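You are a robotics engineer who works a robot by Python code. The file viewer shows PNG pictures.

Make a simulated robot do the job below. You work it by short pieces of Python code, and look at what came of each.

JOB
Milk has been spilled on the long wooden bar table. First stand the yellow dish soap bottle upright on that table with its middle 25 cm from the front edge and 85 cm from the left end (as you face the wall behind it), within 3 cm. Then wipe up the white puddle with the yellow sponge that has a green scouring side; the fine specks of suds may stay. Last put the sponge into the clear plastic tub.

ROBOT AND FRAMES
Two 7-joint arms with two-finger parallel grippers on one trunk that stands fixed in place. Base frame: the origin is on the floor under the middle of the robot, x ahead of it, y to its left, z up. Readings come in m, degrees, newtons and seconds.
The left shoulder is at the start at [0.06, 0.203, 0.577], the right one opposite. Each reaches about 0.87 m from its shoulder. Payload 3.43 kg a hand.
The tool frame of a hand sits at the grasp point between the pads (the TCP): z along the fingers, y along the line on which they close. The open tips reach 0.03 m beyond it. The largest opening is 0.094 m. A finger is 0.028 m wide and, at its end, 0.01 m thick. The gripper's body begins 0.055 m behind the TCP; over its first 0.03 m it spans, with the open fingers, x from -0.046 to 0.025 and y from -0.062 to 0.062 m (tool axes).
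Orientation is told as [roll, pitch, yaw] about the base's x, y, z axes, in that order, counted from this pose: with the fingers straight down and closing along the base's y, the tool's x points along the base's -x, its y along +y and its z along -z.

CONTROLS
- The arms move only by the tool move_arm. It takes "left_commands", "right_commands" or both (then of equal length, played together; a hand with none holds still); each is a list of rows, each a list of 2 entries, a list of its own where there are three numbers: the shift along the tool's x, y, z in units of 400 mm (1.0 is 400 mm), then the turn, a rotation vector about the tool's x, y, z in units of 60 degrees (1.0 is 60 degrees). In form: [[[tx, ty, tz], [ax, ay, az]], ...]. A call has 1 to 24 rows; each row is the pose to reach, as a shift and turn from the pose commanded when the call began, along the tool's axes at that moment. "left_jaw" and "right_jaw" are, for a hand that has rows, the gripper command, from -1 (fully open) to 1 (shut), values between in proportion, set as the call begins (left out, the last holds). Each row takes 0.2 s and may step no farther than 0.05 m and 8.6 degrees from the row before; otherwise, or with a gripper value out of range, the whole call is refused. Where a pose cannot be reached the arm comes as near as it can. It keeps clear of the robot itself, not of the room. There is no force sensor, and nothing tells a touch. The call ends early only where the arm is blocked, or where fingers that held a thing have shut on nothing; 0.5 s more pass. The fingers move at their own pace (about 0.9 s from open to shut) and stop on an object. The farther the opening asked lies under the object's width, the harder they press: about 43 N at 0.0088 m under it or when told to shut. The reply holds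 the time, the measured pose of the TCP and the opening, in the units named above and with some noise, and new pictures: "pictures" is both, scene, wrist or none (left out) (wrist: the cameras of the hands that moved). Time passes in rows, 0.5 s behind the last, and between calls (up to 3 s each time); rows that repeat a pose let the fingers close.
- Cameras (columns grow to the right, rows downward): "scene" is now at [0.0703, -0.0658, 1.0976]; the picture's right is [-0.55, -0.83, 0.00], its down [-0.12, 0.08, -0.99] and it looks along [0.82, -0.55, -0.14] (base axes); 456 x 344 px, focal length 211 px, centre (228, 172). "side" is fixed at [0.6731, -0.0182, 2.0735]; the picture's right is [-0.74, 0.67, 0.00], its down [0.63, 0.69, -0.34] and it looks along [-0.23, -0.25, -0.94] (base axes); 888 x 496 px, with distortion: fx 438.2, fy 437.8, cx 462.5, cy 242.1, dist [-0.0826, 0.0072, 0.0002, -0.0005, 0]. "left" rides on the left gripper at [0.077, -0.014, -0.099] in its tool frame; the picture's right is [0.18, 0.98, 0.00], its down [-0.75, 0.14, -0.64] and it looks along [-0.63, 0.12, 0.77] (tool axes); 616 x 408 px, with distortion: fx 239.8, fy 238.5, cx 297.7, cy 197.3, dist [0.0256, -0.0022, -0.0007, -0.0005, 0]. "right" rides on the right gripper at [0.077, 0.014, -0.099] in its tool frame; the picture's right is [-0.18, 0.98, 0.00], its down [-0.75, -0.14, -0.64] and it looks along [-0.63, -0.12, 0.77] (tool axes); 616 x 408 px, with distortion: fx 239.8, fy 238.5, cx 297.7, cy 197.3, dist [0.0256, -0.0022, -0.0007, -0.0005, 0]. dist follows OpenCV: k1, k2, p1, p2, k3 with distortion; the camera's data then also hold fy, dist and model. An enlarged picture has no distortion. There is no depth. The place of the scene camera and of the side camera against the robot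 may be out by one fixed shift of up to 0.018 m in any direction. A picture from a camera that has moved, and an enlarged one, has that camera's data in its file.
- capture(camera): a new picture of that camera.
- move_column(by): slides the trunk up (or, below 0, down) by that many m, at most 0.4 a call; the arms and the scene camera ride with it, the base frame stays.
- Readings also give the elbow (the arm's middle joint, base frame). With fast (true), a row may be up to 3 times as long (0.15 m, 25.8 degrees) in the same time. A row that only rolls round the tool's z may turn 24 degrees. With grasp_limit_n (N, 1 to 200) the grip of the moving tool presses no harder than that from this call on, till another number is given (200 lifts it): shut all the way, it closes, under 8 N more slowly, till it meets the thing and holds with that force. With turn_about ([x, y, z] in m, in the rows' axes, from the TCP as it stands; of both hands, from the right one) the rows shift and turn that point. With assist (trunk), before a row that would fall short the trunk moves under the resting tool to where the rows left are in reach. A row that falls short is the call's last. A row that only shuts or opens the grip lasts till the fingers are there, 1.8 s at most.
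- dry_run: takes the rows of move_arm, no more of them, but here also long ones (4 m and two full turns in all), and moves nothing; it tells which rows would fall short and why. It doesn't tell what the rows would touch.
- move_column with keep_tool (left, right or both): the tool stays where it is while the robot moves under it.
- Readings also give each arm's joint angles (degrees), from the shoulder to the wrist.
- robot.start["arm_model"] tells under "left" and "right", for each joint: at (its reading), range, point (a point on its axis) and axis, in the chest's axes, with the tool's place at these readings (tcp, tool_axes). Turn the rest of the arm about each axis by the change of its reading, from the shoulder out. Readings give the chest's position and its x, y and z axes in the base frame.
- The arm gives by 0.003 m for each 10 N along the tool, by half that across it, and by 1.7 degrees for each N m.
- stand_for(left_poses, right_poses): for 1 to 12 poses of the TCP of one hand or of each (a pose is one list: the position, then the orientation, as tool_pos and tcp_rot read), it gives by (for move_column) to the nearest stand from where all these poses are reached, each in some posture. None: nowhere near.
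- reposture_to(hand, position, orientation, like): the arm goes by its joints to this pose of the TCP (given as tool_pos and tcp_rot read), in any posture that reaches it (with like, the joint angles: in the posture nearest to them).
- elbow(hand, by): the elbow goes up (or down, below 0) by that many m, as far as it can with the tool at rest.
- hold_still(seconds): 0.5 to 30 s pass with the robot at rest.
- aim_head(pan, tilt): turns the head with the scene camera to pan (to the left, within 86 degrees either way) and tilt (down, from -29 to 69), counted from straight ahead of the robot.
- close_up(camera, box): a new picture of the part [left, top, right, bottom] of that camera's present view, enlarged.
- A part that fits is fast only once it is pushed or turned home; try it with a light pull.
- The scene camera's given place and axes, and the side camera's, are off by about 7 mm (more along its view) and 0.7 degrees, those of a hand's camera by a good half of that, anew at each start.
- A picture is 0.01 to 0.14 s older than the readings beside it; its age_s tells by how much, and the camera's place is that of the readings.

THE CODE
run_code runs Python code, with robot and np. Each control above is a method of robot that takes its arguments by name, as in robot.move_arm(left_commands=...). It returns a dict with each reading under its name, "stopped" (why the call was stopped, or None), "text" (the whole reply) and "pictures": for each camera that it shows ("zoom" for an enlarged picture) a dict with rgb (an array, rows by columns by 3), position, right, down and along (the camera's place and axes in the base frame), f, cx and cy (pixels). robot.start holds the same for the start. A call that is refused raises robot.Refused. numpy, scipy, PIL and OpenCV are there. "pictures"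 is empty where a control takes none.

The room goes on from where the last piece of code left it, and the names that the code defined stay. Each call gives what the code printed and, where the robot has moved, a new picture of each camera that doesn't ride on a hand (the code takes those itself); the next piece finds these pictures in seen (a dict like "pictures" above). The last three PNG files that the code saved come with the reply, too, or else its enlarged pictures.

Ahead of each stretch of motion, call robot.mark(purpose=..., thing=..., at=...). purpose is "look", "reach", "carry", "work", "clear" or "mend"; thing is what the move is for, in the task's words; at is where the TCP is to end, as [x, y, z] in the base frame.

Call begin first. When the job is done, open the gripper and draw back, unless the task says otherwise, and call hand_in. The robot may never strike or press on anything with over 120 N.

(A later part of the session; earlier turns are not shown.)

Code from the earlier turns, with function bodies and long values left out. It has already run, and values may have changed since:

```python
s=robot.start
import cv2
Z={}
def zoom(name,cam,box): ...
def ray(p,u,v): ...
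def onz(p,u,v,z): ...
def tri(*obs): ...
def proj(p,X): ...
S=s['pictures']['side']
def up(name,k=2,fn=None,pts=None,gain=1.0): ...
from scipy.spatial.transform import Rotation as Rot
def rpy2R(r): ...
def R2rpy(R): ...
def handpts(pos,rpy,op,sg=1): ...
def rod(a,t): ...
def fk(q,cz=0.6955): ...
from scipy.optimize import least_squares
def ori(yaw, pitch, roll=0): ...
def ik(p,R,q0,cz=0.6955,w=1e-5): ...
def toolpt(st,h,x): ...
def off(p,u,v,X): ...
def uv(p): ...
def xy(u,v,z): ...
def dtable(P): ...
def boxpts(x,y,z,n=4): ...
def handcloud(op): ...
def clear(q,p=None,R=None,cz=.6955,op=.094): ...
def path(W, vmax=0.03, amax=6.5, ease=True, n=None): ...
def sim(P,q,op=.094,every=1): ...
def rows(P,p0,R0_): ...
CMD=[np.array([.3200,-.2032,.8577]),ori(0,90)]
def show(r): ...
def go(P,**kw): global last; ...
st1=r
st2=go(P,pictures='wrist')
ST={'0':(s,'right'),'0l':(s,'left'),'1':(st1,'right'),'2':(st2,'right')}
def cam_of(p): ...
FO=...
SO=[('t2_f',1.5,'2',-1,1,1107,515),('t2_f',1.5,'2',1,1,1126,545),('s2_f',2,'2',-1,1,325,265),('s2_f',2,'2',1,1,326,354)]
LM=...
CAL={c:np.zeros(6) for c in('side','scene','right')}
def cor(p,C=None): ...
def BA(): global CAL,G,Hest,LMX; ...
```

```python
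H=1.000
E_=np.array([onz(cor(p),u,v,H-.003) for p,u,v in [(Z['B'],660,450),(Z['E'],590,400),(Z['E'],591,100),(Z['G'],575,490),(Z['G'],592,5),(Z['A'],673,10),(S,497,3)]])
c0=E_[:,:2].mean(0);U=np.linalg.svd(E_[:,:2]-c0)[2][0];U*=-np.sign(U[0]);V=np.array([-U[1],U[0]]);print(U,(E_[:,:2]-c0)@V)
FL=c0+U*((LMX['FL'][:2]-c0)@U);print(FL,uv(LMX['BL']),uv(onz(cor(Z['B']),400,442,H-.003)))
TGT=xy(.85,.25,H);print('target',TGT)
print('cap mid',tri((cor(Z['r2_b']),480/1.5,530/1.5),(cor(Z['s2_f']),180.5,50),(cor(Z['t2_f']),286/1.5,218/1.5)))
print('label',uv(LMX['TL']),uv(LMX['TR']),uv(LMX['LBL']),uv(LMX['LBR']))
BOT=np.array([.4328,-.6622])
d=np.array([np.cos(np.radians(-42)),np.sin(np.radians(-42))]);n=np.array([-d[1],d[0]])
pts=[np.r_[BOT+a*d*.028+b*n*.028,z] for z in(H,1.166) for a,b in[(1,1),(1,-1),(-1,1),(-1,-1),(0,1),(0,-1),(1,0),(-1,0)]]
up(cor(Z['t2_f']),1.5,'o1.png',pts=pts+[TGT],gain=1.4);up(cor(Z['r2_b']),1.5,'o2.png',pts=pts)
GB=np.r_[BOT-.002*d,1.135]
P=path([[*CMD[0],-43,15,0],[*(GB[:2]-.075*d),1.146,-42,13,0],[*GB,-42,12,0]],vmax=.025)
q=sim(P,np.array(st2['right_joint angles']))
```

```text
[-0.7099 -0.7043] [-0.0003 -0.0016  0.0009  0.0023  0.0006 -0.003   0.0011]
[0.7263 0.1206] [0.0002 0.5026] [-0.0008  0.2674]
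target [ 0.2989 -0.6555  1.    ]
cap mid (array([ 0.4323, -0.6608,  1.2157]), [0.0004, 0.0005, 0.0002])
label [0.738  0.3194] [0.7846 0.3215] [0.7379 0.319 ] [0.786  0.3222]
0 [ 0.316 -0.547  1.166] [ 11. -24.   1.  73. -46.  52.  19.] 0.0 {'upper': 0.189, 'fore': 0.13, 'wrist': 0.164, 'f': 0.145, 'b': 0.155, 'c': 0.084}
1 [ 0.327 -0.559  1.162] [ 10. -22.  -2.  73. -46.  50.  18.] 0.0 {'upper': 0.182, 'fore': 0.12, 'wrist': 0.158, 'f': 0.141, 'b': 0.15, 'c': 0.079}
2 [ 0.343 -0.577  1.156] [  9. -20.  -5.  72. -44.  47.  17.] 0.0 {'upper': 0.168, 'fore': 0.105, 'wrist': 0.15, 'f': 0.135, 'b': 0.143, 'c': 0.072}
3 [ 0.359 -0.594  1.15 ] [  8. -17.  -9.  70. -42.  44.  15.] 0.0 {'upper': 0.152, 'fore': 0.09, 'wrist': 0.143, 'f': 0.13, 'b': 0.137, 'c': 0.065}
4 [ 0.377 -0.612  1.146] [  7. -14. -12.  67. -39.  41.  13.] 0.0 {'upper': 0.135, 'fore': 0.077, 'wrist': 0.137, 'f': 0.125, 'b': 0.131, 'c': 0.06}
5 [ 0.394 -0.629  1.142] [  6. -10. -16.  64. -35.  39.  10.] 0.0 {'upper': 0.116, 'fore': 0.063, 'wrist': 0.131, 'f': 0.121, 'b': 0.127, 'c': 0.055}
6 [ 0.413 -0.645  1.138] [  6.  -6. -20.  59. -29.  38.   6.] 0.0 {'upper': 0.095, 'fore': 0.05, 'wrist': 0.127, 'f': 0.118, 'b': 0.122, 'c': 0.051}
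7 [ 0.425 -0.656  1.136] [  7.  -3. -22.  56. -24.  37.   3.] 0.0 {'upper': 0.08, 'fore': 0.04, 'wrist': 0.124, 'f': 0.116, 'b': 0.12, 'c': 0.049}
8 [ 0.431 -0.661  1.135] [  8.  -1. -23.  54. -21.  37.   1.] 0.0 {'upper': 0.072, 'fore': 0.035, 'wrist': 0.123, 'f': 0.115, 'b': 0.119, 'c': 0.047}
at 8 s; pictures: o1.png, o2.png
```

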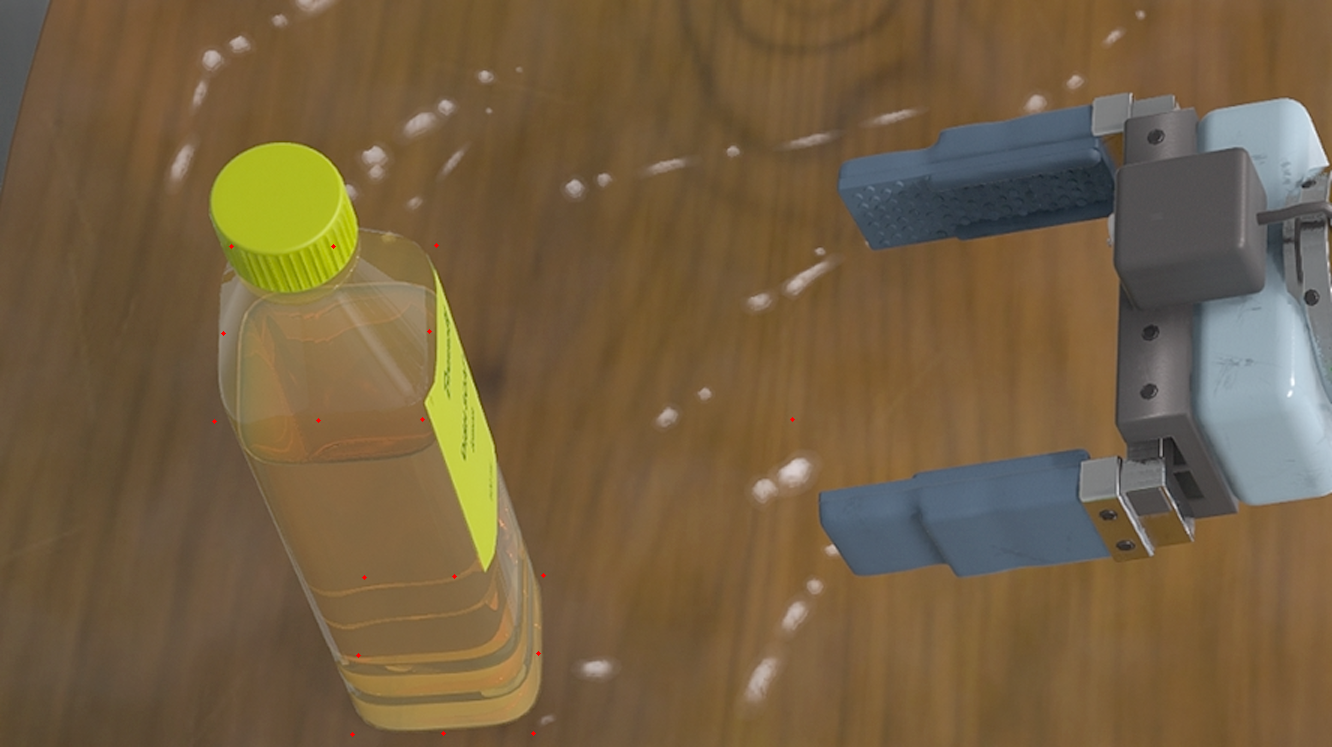

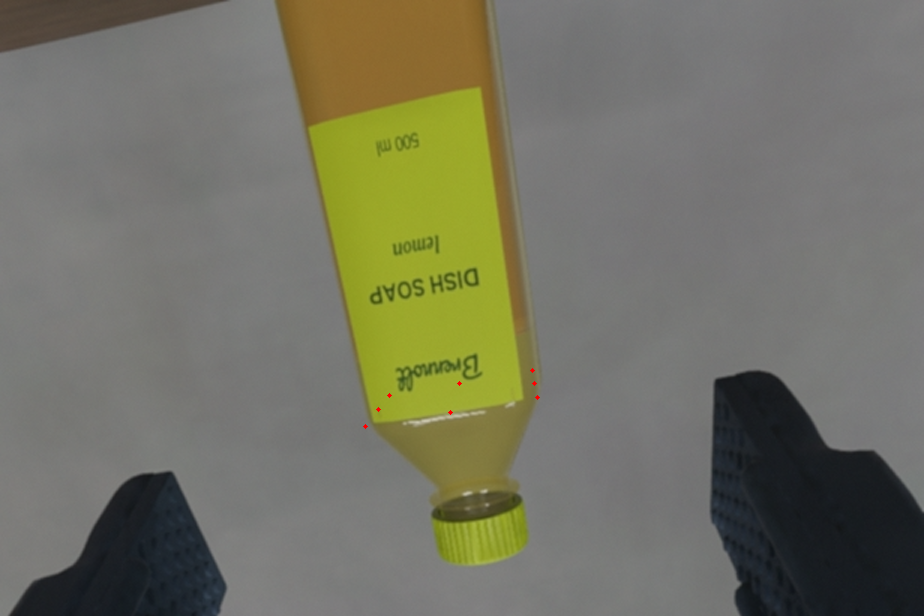

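```python
BOT=np.array([.4325,-.661]);CMD[0][0]+=.0015
GB=np.r_[BOT-.004*d,1.135]
P=path([[*CMD[0],-43,15,0],[*(GB[:2]-.075*d),1.146,-42,13,0],[*GB,-42,12,0]],vmax=.025)
robot.mark(purpose='reach',thing='yellow dish soap bottle',at=GB.tolist())
st3=go(P,pictures='wrist');Z['r3']=st3['pictures']['right'];up('r3',1.5)
zoom('t3_f','side',[320,85,440,165]);up('t3_f',1.5,gain=1.3);zoom('t3_arm','side',[400,90,600,250]);up('t3_arm',1)
```

```text
{'stopped': None, 'time': 10.7, 'right_tool_pos': [0.4272, -0.6589, 1.1349], 'right_tcp_rot': [0.8, -77.6, -42.8], 'right_opening': 0.0939, 'right_joint angles': [6.0, -1.6, -24.4, 53.8, -21.6, 38.0, 1.7], 'right_elbow': [0.0833, -0.3367, 1.0131], 'chest position': [0.0001, -0.0005, 0.6938]}
 err mm [-2.3 -0.6 -0.1] deg [ 0.39  0.18 -0.02] {'upper': 0.075, 'fore': 0.037, 'wrist': 0.126, 'f': 0.115, 'b': 0.119, 'c': 0.048}
at 11 s; pictures: scene, side, r3.png, t3_f.png, t3_arm.png
```

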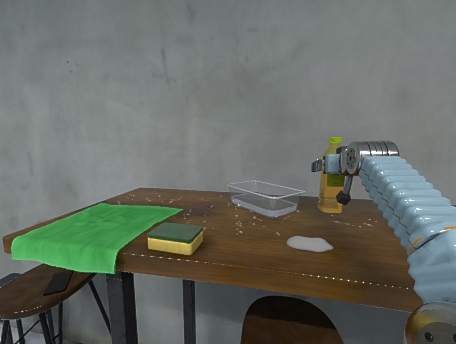

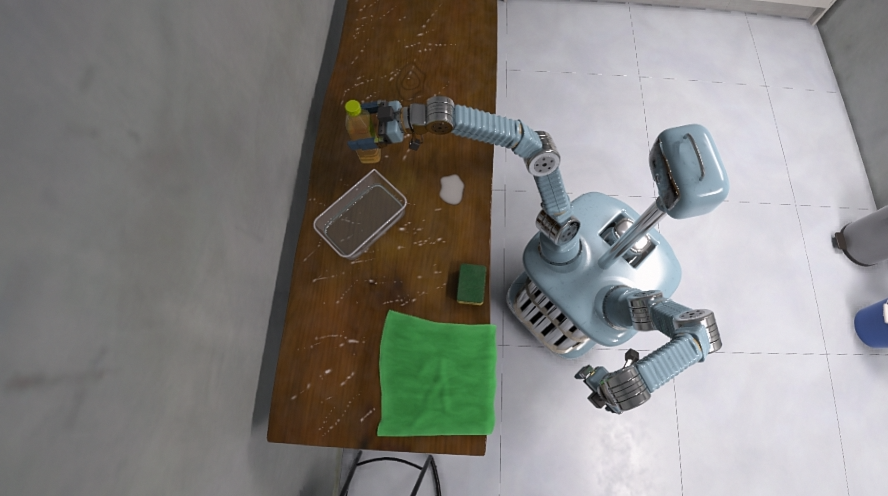

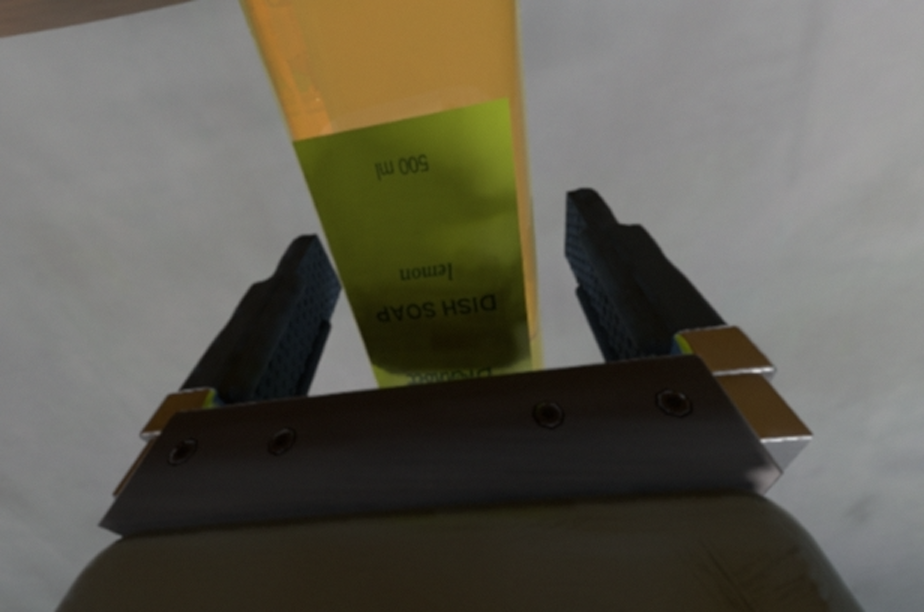

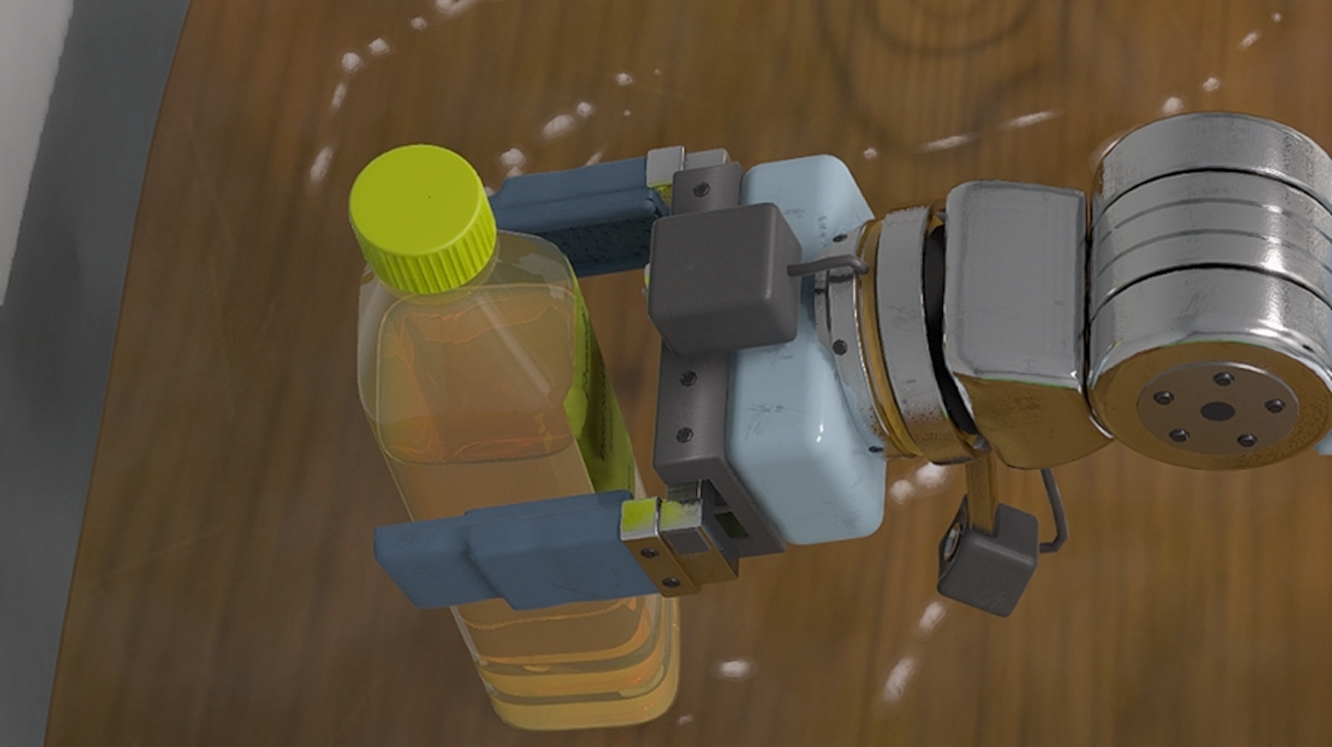

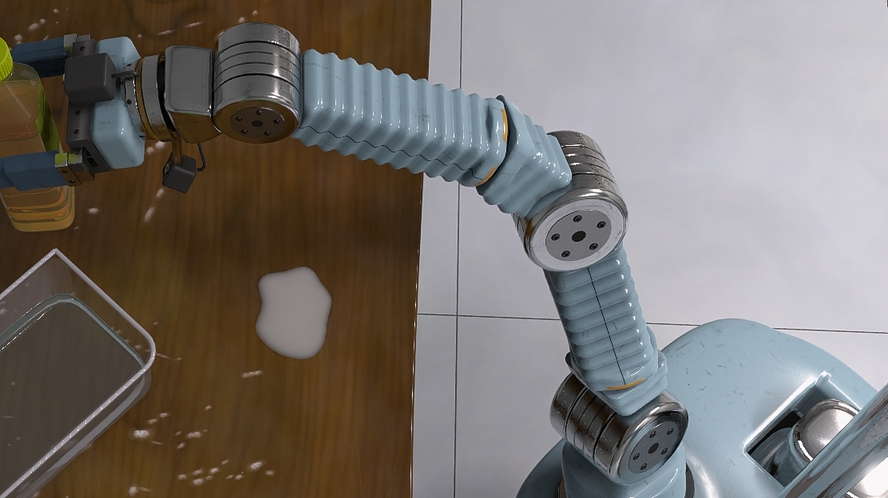

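```python
LM['LBL'].append(('r3',1.5,508,98));LM['LBR'].append(('r3',1.5,293,142))
for m in('LBL','LBR'): print(off(cor(Z['r3']),LM[m][-1][2]/1.5,LM[m][-1][3]/1.5,LMX[m]))
ST['3']=(st3,'right');SO+=[('t3_f',1.5,'3',-1,1,649,553),('t3_f',1.5,'3',1,1,671,582)];FO.append(('t3_f',1.5,'3',-1,1,376,527))
print(off(cor(Z['t3_f']),649/1.5,553/1.5,toolpt(st3,'right',[-G[3],G[4],G[5]])))
print('lateral',(BOT-np.array(st3['right_tool_pos'][:2]))@n)
CMD[0][0]-=.0015
st4=go([(GB,ori(-42,12))],right_jaw=1,grasp_limit_n=35,pictures='wrist');Z['r4']=st4['pictures']['right'];up('r4',1.5)
zoom('t4_f','side',[320,85,440,165]);up('t4_f',1.5,gain=1.3)
```

```text
[ 0.0002  0.0002 -0.0009]
[ 0.0006  0.0003 -0.001 ]
[-0.0006  0.0009 -0.0004]
lateral 0.0019857880801994084
{'stopped': None, 'time': 11.8, 'right_tool_pos': [0.4292, -0.659, 1.1338], 'right_tcp_rot': [1.0, -77.9, -43.0], 'right_opening': 0.0637, 'right_joint angles': [6.0, -1.7, -24.3, 54.3, -21.8, 37.2, 2.0], 'right_elbow': [0.0796, -0.3366, 1.0126], 'chest position': [0.0002, -0.0005, 0.6938]}
 err mm [-0.3 -0.7 -1.2] deg [ 0.22 -0.07 -0.02] {'upper': 0.075, 'fore': 0.036, 'wrist': 0.124, 'f': 0.114, 'b': 0.118, 'c': 0.046}
at 12 s; pictures: scene, side, r4.png, t4_f.png
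```

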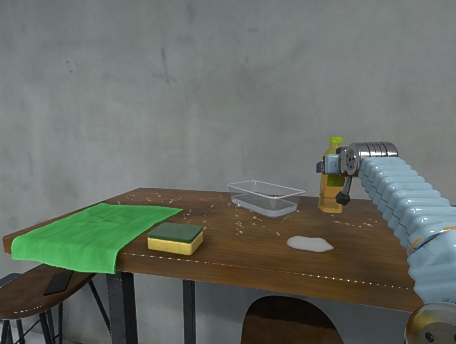

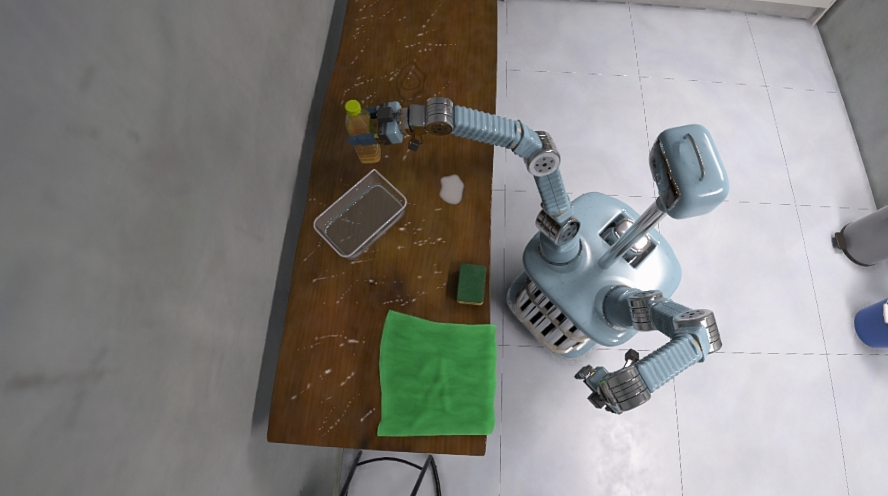

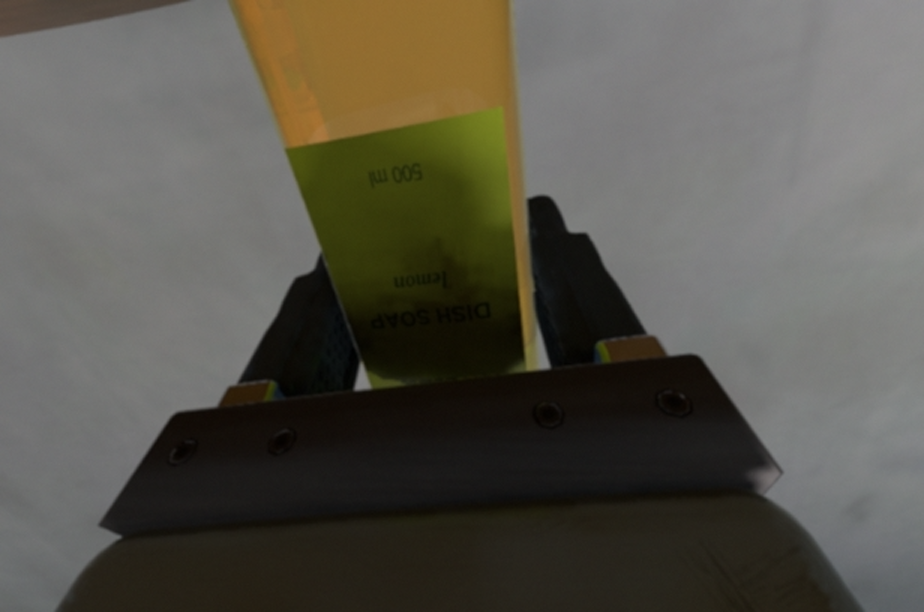

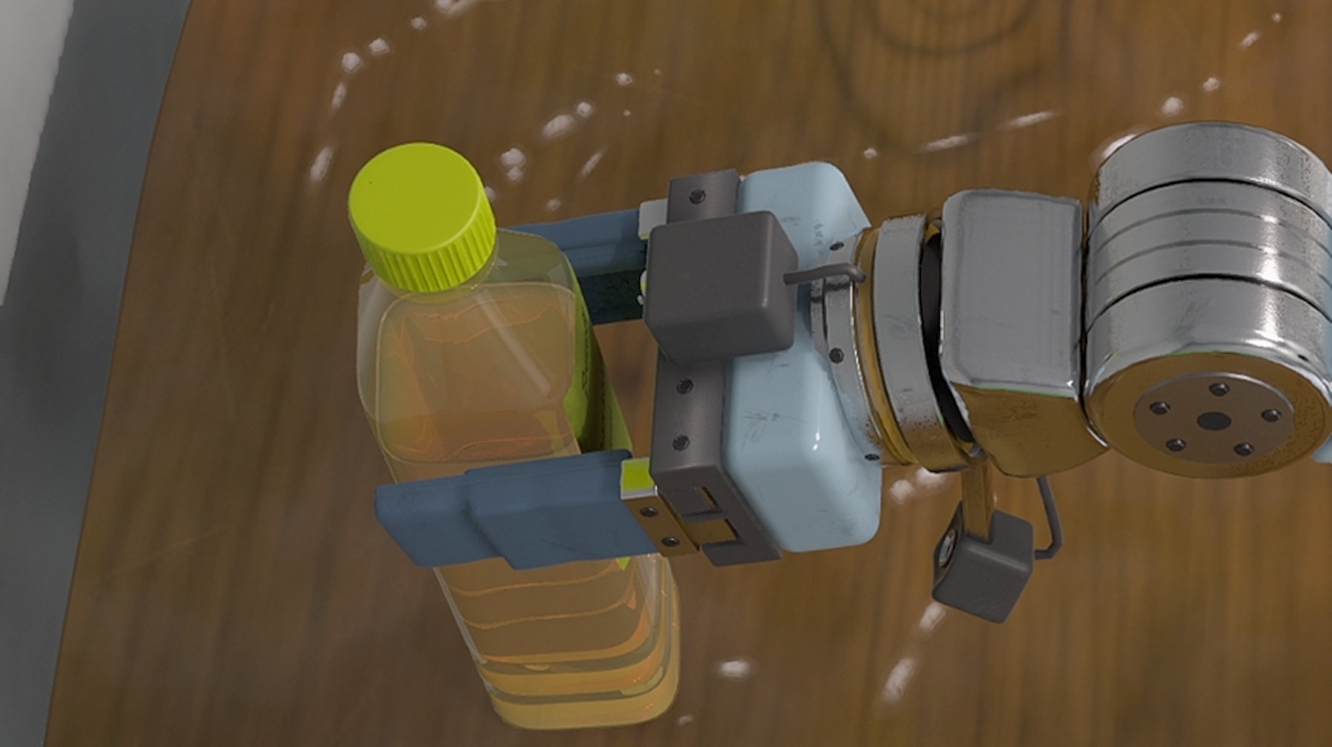

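```python
c=robot.capture(camera='right');print(c.keys());Z['r4b']=c['pictures']['right'];up('r4b',1.5,gain=1.4)
zoom('t4b_f','side',[320,85,440,165]);up('t4b_f',1.5,gain=1.3)
PB=np.r_[TGT[:2]-.004*np.array([np.cos(np.radians(-45)),np.sin(np.radians(-45))]),1.134]
P=path([[*GB,-42,12,0],[GB[0]-.008,GB[1],1.155,-42,12,0],[(GB[0]+PB[0])/2,(GB[1]+PB[1])/2,1.168,-43.5,12,0],[PB[0]+.004,PB[1],1.152,-45,12,0],[*PB[:2],1.140,-45,12,0]],vmax=.022)
P+=[(np.r_[PB[:2],z],ori(-45,12)) for z in(1.136,1.134)]
q=sim(P,np.array(st4['right_joint angles']))
```

```text
dict_keys(['stopped', 'text', 'taken', 'pictures'])
0 [ 0.428 -0.658  1.142] [  6.  -1. -24.  53. -21.  38.   1.] 0.0 {'upper': 0.072, 'fore': 0.037, 'wrist': 0.129, 'f': 0.122, 'b': 0.125, 'c': 0.054}
1 [ 0.423 -0.658  1.154] [  6.   0. -25.  49. -18.  41.  -1.] 0.0 {'upper': 0.067, 'fore': 0.038, 'wrist': 0.141, 'f': 0.134, 'b': 0.138, 'c': 0.066}
2 [ 0.405 -0.658  1.162] [  6.  -2. -25.  49. -19.  43.  -2.] 0.0 {'upper': 0.075, 'fore': 0.047, 'wrist': 0.15, 'f': 0.142, 'b': 0.146, 'c': 0.075}
3 [ 0.385 -0.657  1.166] [  6.  -4. -23.  50. -21.  43.  -1.] 0.0 {'upper': 0.088, 'fore': 0.057, 'wrist': 0.154, 'f': 0.146, 'b': 0.15, 'c': 0.079}
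4 [ 0.365 -0.656  1.168] [  7.  -7. -22.  53. -24.  44.  -0.] 0.0 {'upper': 0.102, 'fore': 0.066, 'wrist': 0.156, 'f': 0.148, 'b': 0.152, 'c': 0.08}
5 [ 0.345 -0.655  1.167] [  7. -11. -21.  56. -26.  43.   0.] 0.0 {'upper': 0.118, 'fore': 0.075, 'wrist': 0.154, 'f': 0.147, 'b': 0.151, 'c': 0.079}
6 [ 0.325 -0.654  1.163] [  8. -14. -20.  60. -27.  43.   1.] 0.0 {'upper': 0.135, 'fore': 0.083, 'wrist': 0.151, 'f': 0.143, 'b': 0.147, 'c': 0.076}
7 [ 0.306 -0.653  1.156] [  9. -17. -19.  64. -28.  42.   1.] 0.0 {'upper': 0.152, 'fore': 0.089, 'wrist': 0.144, 'f': 0.136, 'b': 0.14, 'c': 0.069}
8 [ 0.298 -0.653  1.147] [ 10. -20. -19.  68. -29.  40.   2.] 0.0 {'upper': 0.164, 'fore': 0.089, 'wrist': 0.134, 'f': 0.127, 'b': 0.13, 'c': 0.059}
9 [ 0.296 -0.653  1.14 ] [ 10. -20. -19.  70. -29.  39.   2.] 0.0 {'upper': 0.169, 'fore': 0.088, 'wrist': 0.128, 'f': 0.12, 'b': 0.124, 'c': 0.052}
10 [ 0.296 -0.653  1.136] [ 11. -21. -19.  71. -30.  38.   2.] 0.0 {'upper': 0.171, 'fore': 0.086, 'wrist': 0.124, 'f': 0.116, 'b': 0.12, 'c': 0.048}
11 [ 0.296 -0.653  1.134] [ 11. -21. -19.  72. -30.  38.   2.] 0.0 {'upper': 0.172, 'fore': 0.085, 'wrist': 0.122, 'f': 0.114, 'b': 0.118, 'c': 0.046}
at 12 s; pictures: r4b.png, t4b_f.png
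```

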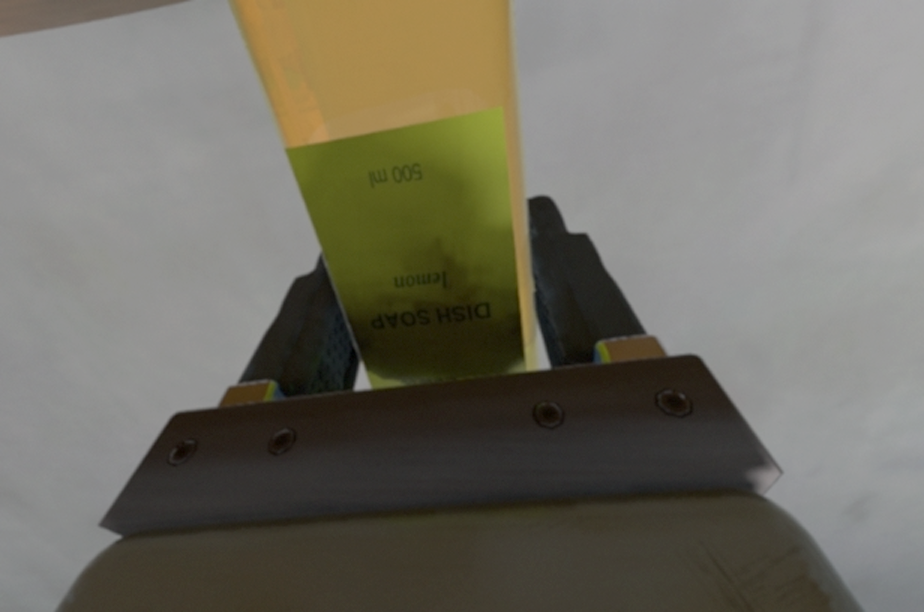

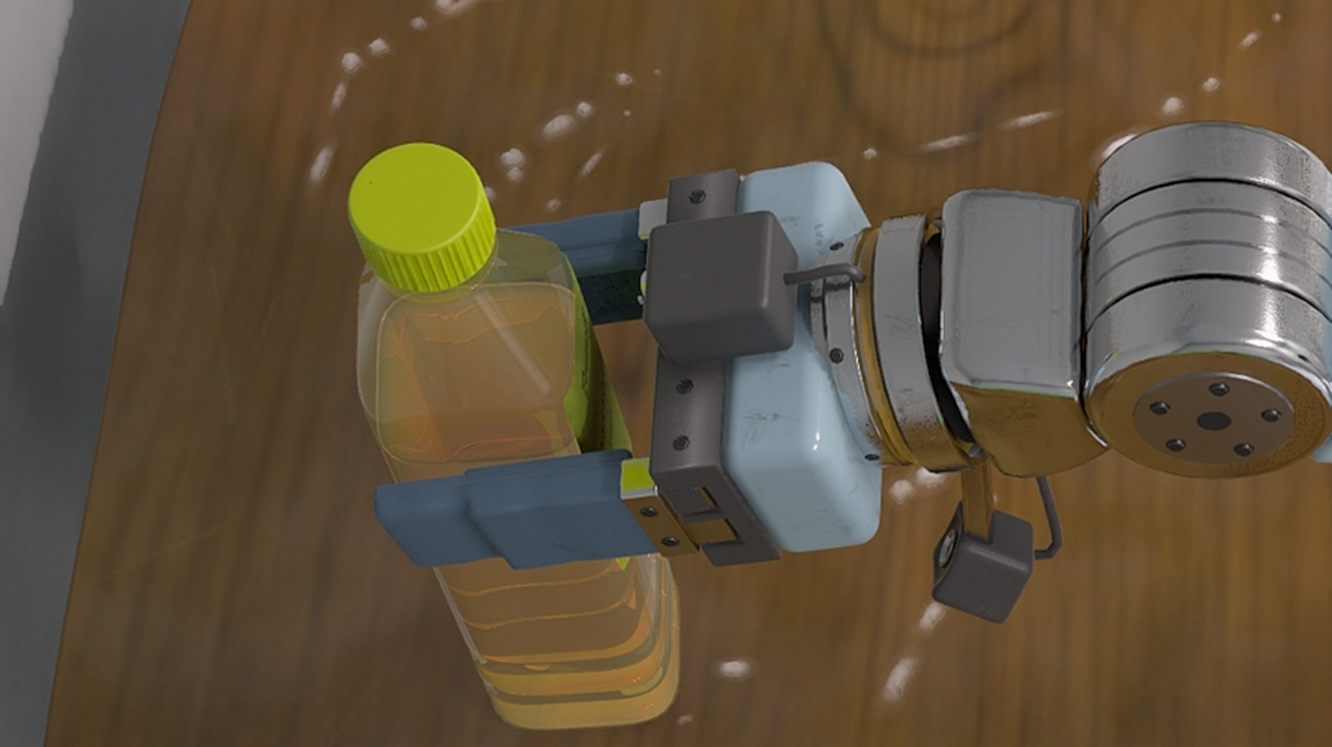

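```python
robot.mark(purpose='carry',thing='yellow dish soap bottle',at=PB.tolist())
st5=go(P,pictures='wrist');Z['r5']=st5['pictures']['right'];up('r5',1.5,gain=1.3)
zoom('t5_f','side',[360,55,480,145]);up('t5_f',1.5,gain=1.3);zoom('s5','scene',[360,110,456,250]);up('s5',2)
```

```text
{'stopped': None, 'time': 15.1, 'right_tool_pos': [0.2961, -0.6532, 1.1349], 'right_tcp_rot': [-0.1, -77.7, -44.8], 'right_opening': 0.0637, 'right_joint angles': [7.2, -21.2, -20.0, 70.3, -31.9, 39.4, 3.3], 'right_elbow': [-0.0284, -0.3166, 1.0067], 'chest position': [-0.0001, -0.0007, 0.6942]}
 err mm [-0.  -0.5  0.9] deg [0.2  0.23 0.1 ] {'upper': 0.169, 'fore': 0.086, 'wrist': 0.126, 'f': 0.115, 'b': 0.119, 'c': 0.048}
at 15 s; pictures: scene, side, r5.png, t5_f.png, s5.png
```

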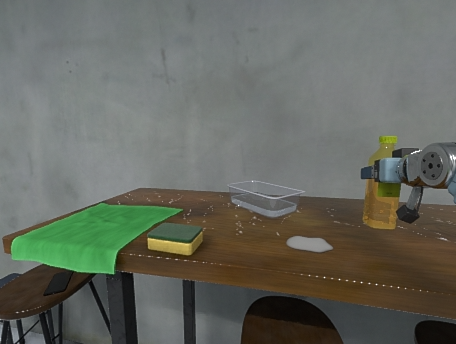

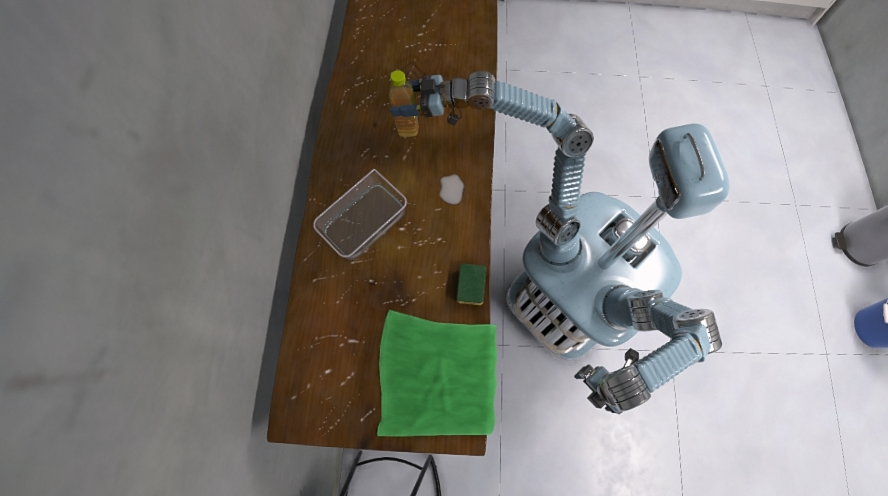

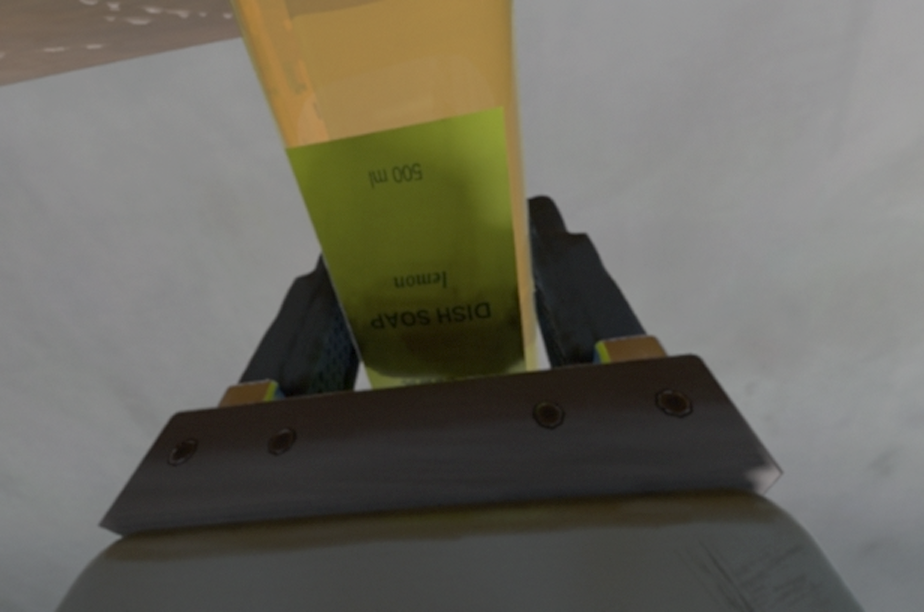

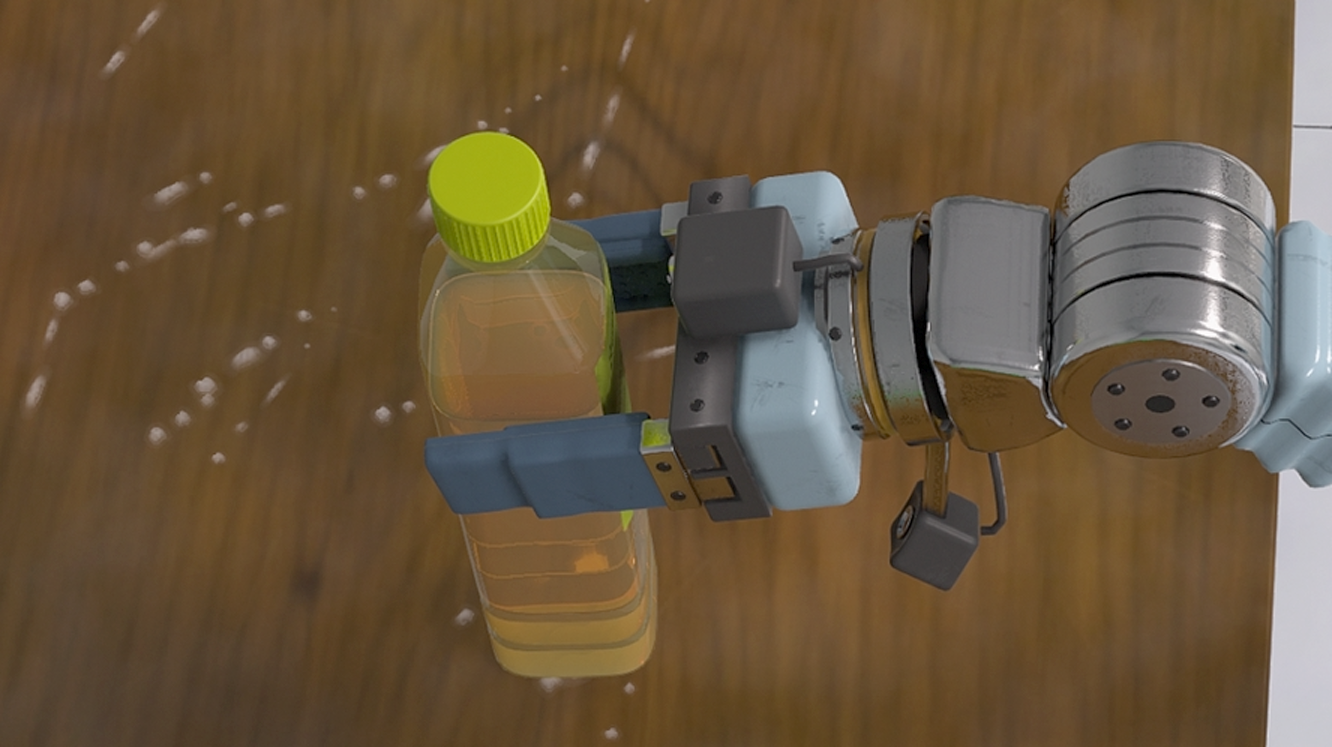

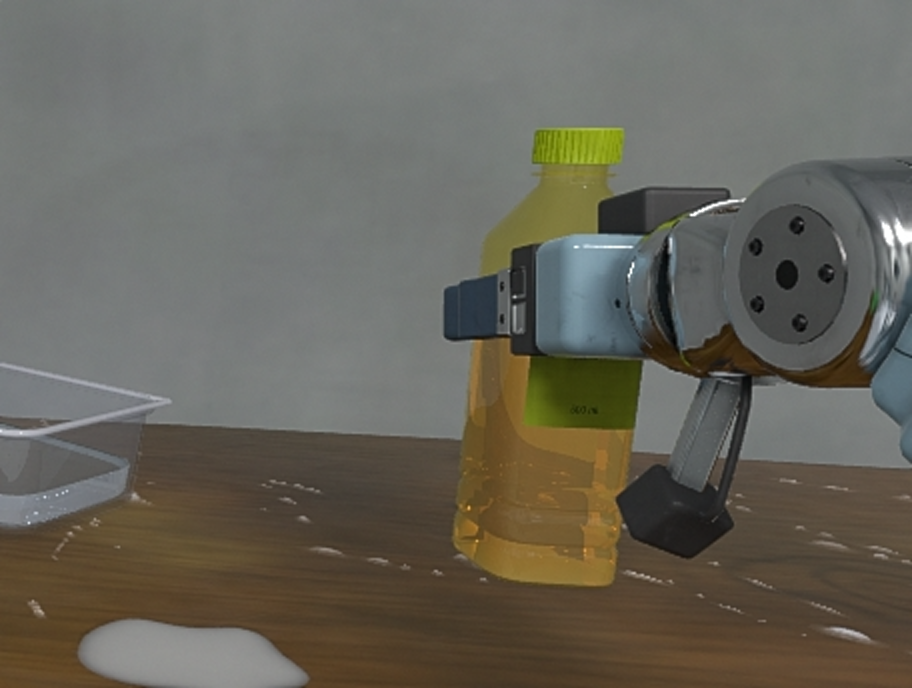

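```python
X,e=tri((cor(Z['t5_f']),485/1.5,179/1.5),(cor(Z['s5']),579/2,128/2));print('cap',X,e,uv(X))
def mask_xy(p,m,z):
    c=max(cv2.findContours(m.astype(np.uint8),cv2.RETR_EXTERNAL,cv2.CHAIN_APPROX_NONE)[0],key=cv2.contourArea)[:,0]
    q=cor(p);return np.array([onz(q,u,v,z) for u,v in c[::3]])
im=Z['E']['rgb'].astype(int);m=(im[...,1]>im[...,0]+10);m[420:]=0;m[:,580:]=0
C=mask_xy(Z['E'],m,1.031);rc=cv2.minAreaRect((C[:,:2]*1000).astype(np.float32));print(rc)
im=Z['G']['rgb'].astype(int);m=im[...,2]>70;m[:,500:]=0;m[:,:220]=0
PUD=mask_xy(Z['G'],m,H);print('puddle',PUD.mean(0),uv(PUD).min(0),uv(PUD).max(0),cv2.contourArea((PUD[:,:2]*100).astype(np.float32)))
J_=cor(Z['J'])
rim=[onz(J_,u,v,1.063) for u,v in [(511,46),(645,170),(640,222),(405,431),(355,428),(243,312),(248,268)]]
for p in rim: print(p)
box=cv2.boxPoints(rc)/1000
up(cor(Z['s1_sp']),2,'o1.png',pts=[np.r_[box[i]*t+box[i-1]*(1-t),z] for i in range(4) for t in(0,.25,.5,.75) for z in(1.0,1.032)])
up(cor(Z['s2_tub']),2,'o2.png',pts=rim)
up(cor(Z['s2_pud']),2,'o3.png',pts=PUD[::6])
```

```text
cap [ 0.299  -0.6558  1.2252] [0.0002, 0.0002] [0.8502 0.2503]
((480.982666015625, -191.05859375), (94.93603515625, 64.45527648925781), 41.5207405090332)
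puddle [ 0.3356 -0.4265  1.    ] [0.6172 0.08  ] [0.7079 0.1453] 46.98289885294071
[ 0.4667 -0.582   1.063 ]
[ 0.4603 -0.4676  1.063 ]
[ 0.4832 -0.4447  1.063 ]
[ 0.6571 -0.4356  1.063 ]
[ 0.6762 -0.4554  1.063 ]
[ 0.681  -0.5518  1.063 ]
[ 0.6633 -0.5715  1.063 ]
at 15 s; pictures: o1.png, o2.png, o3.png
```

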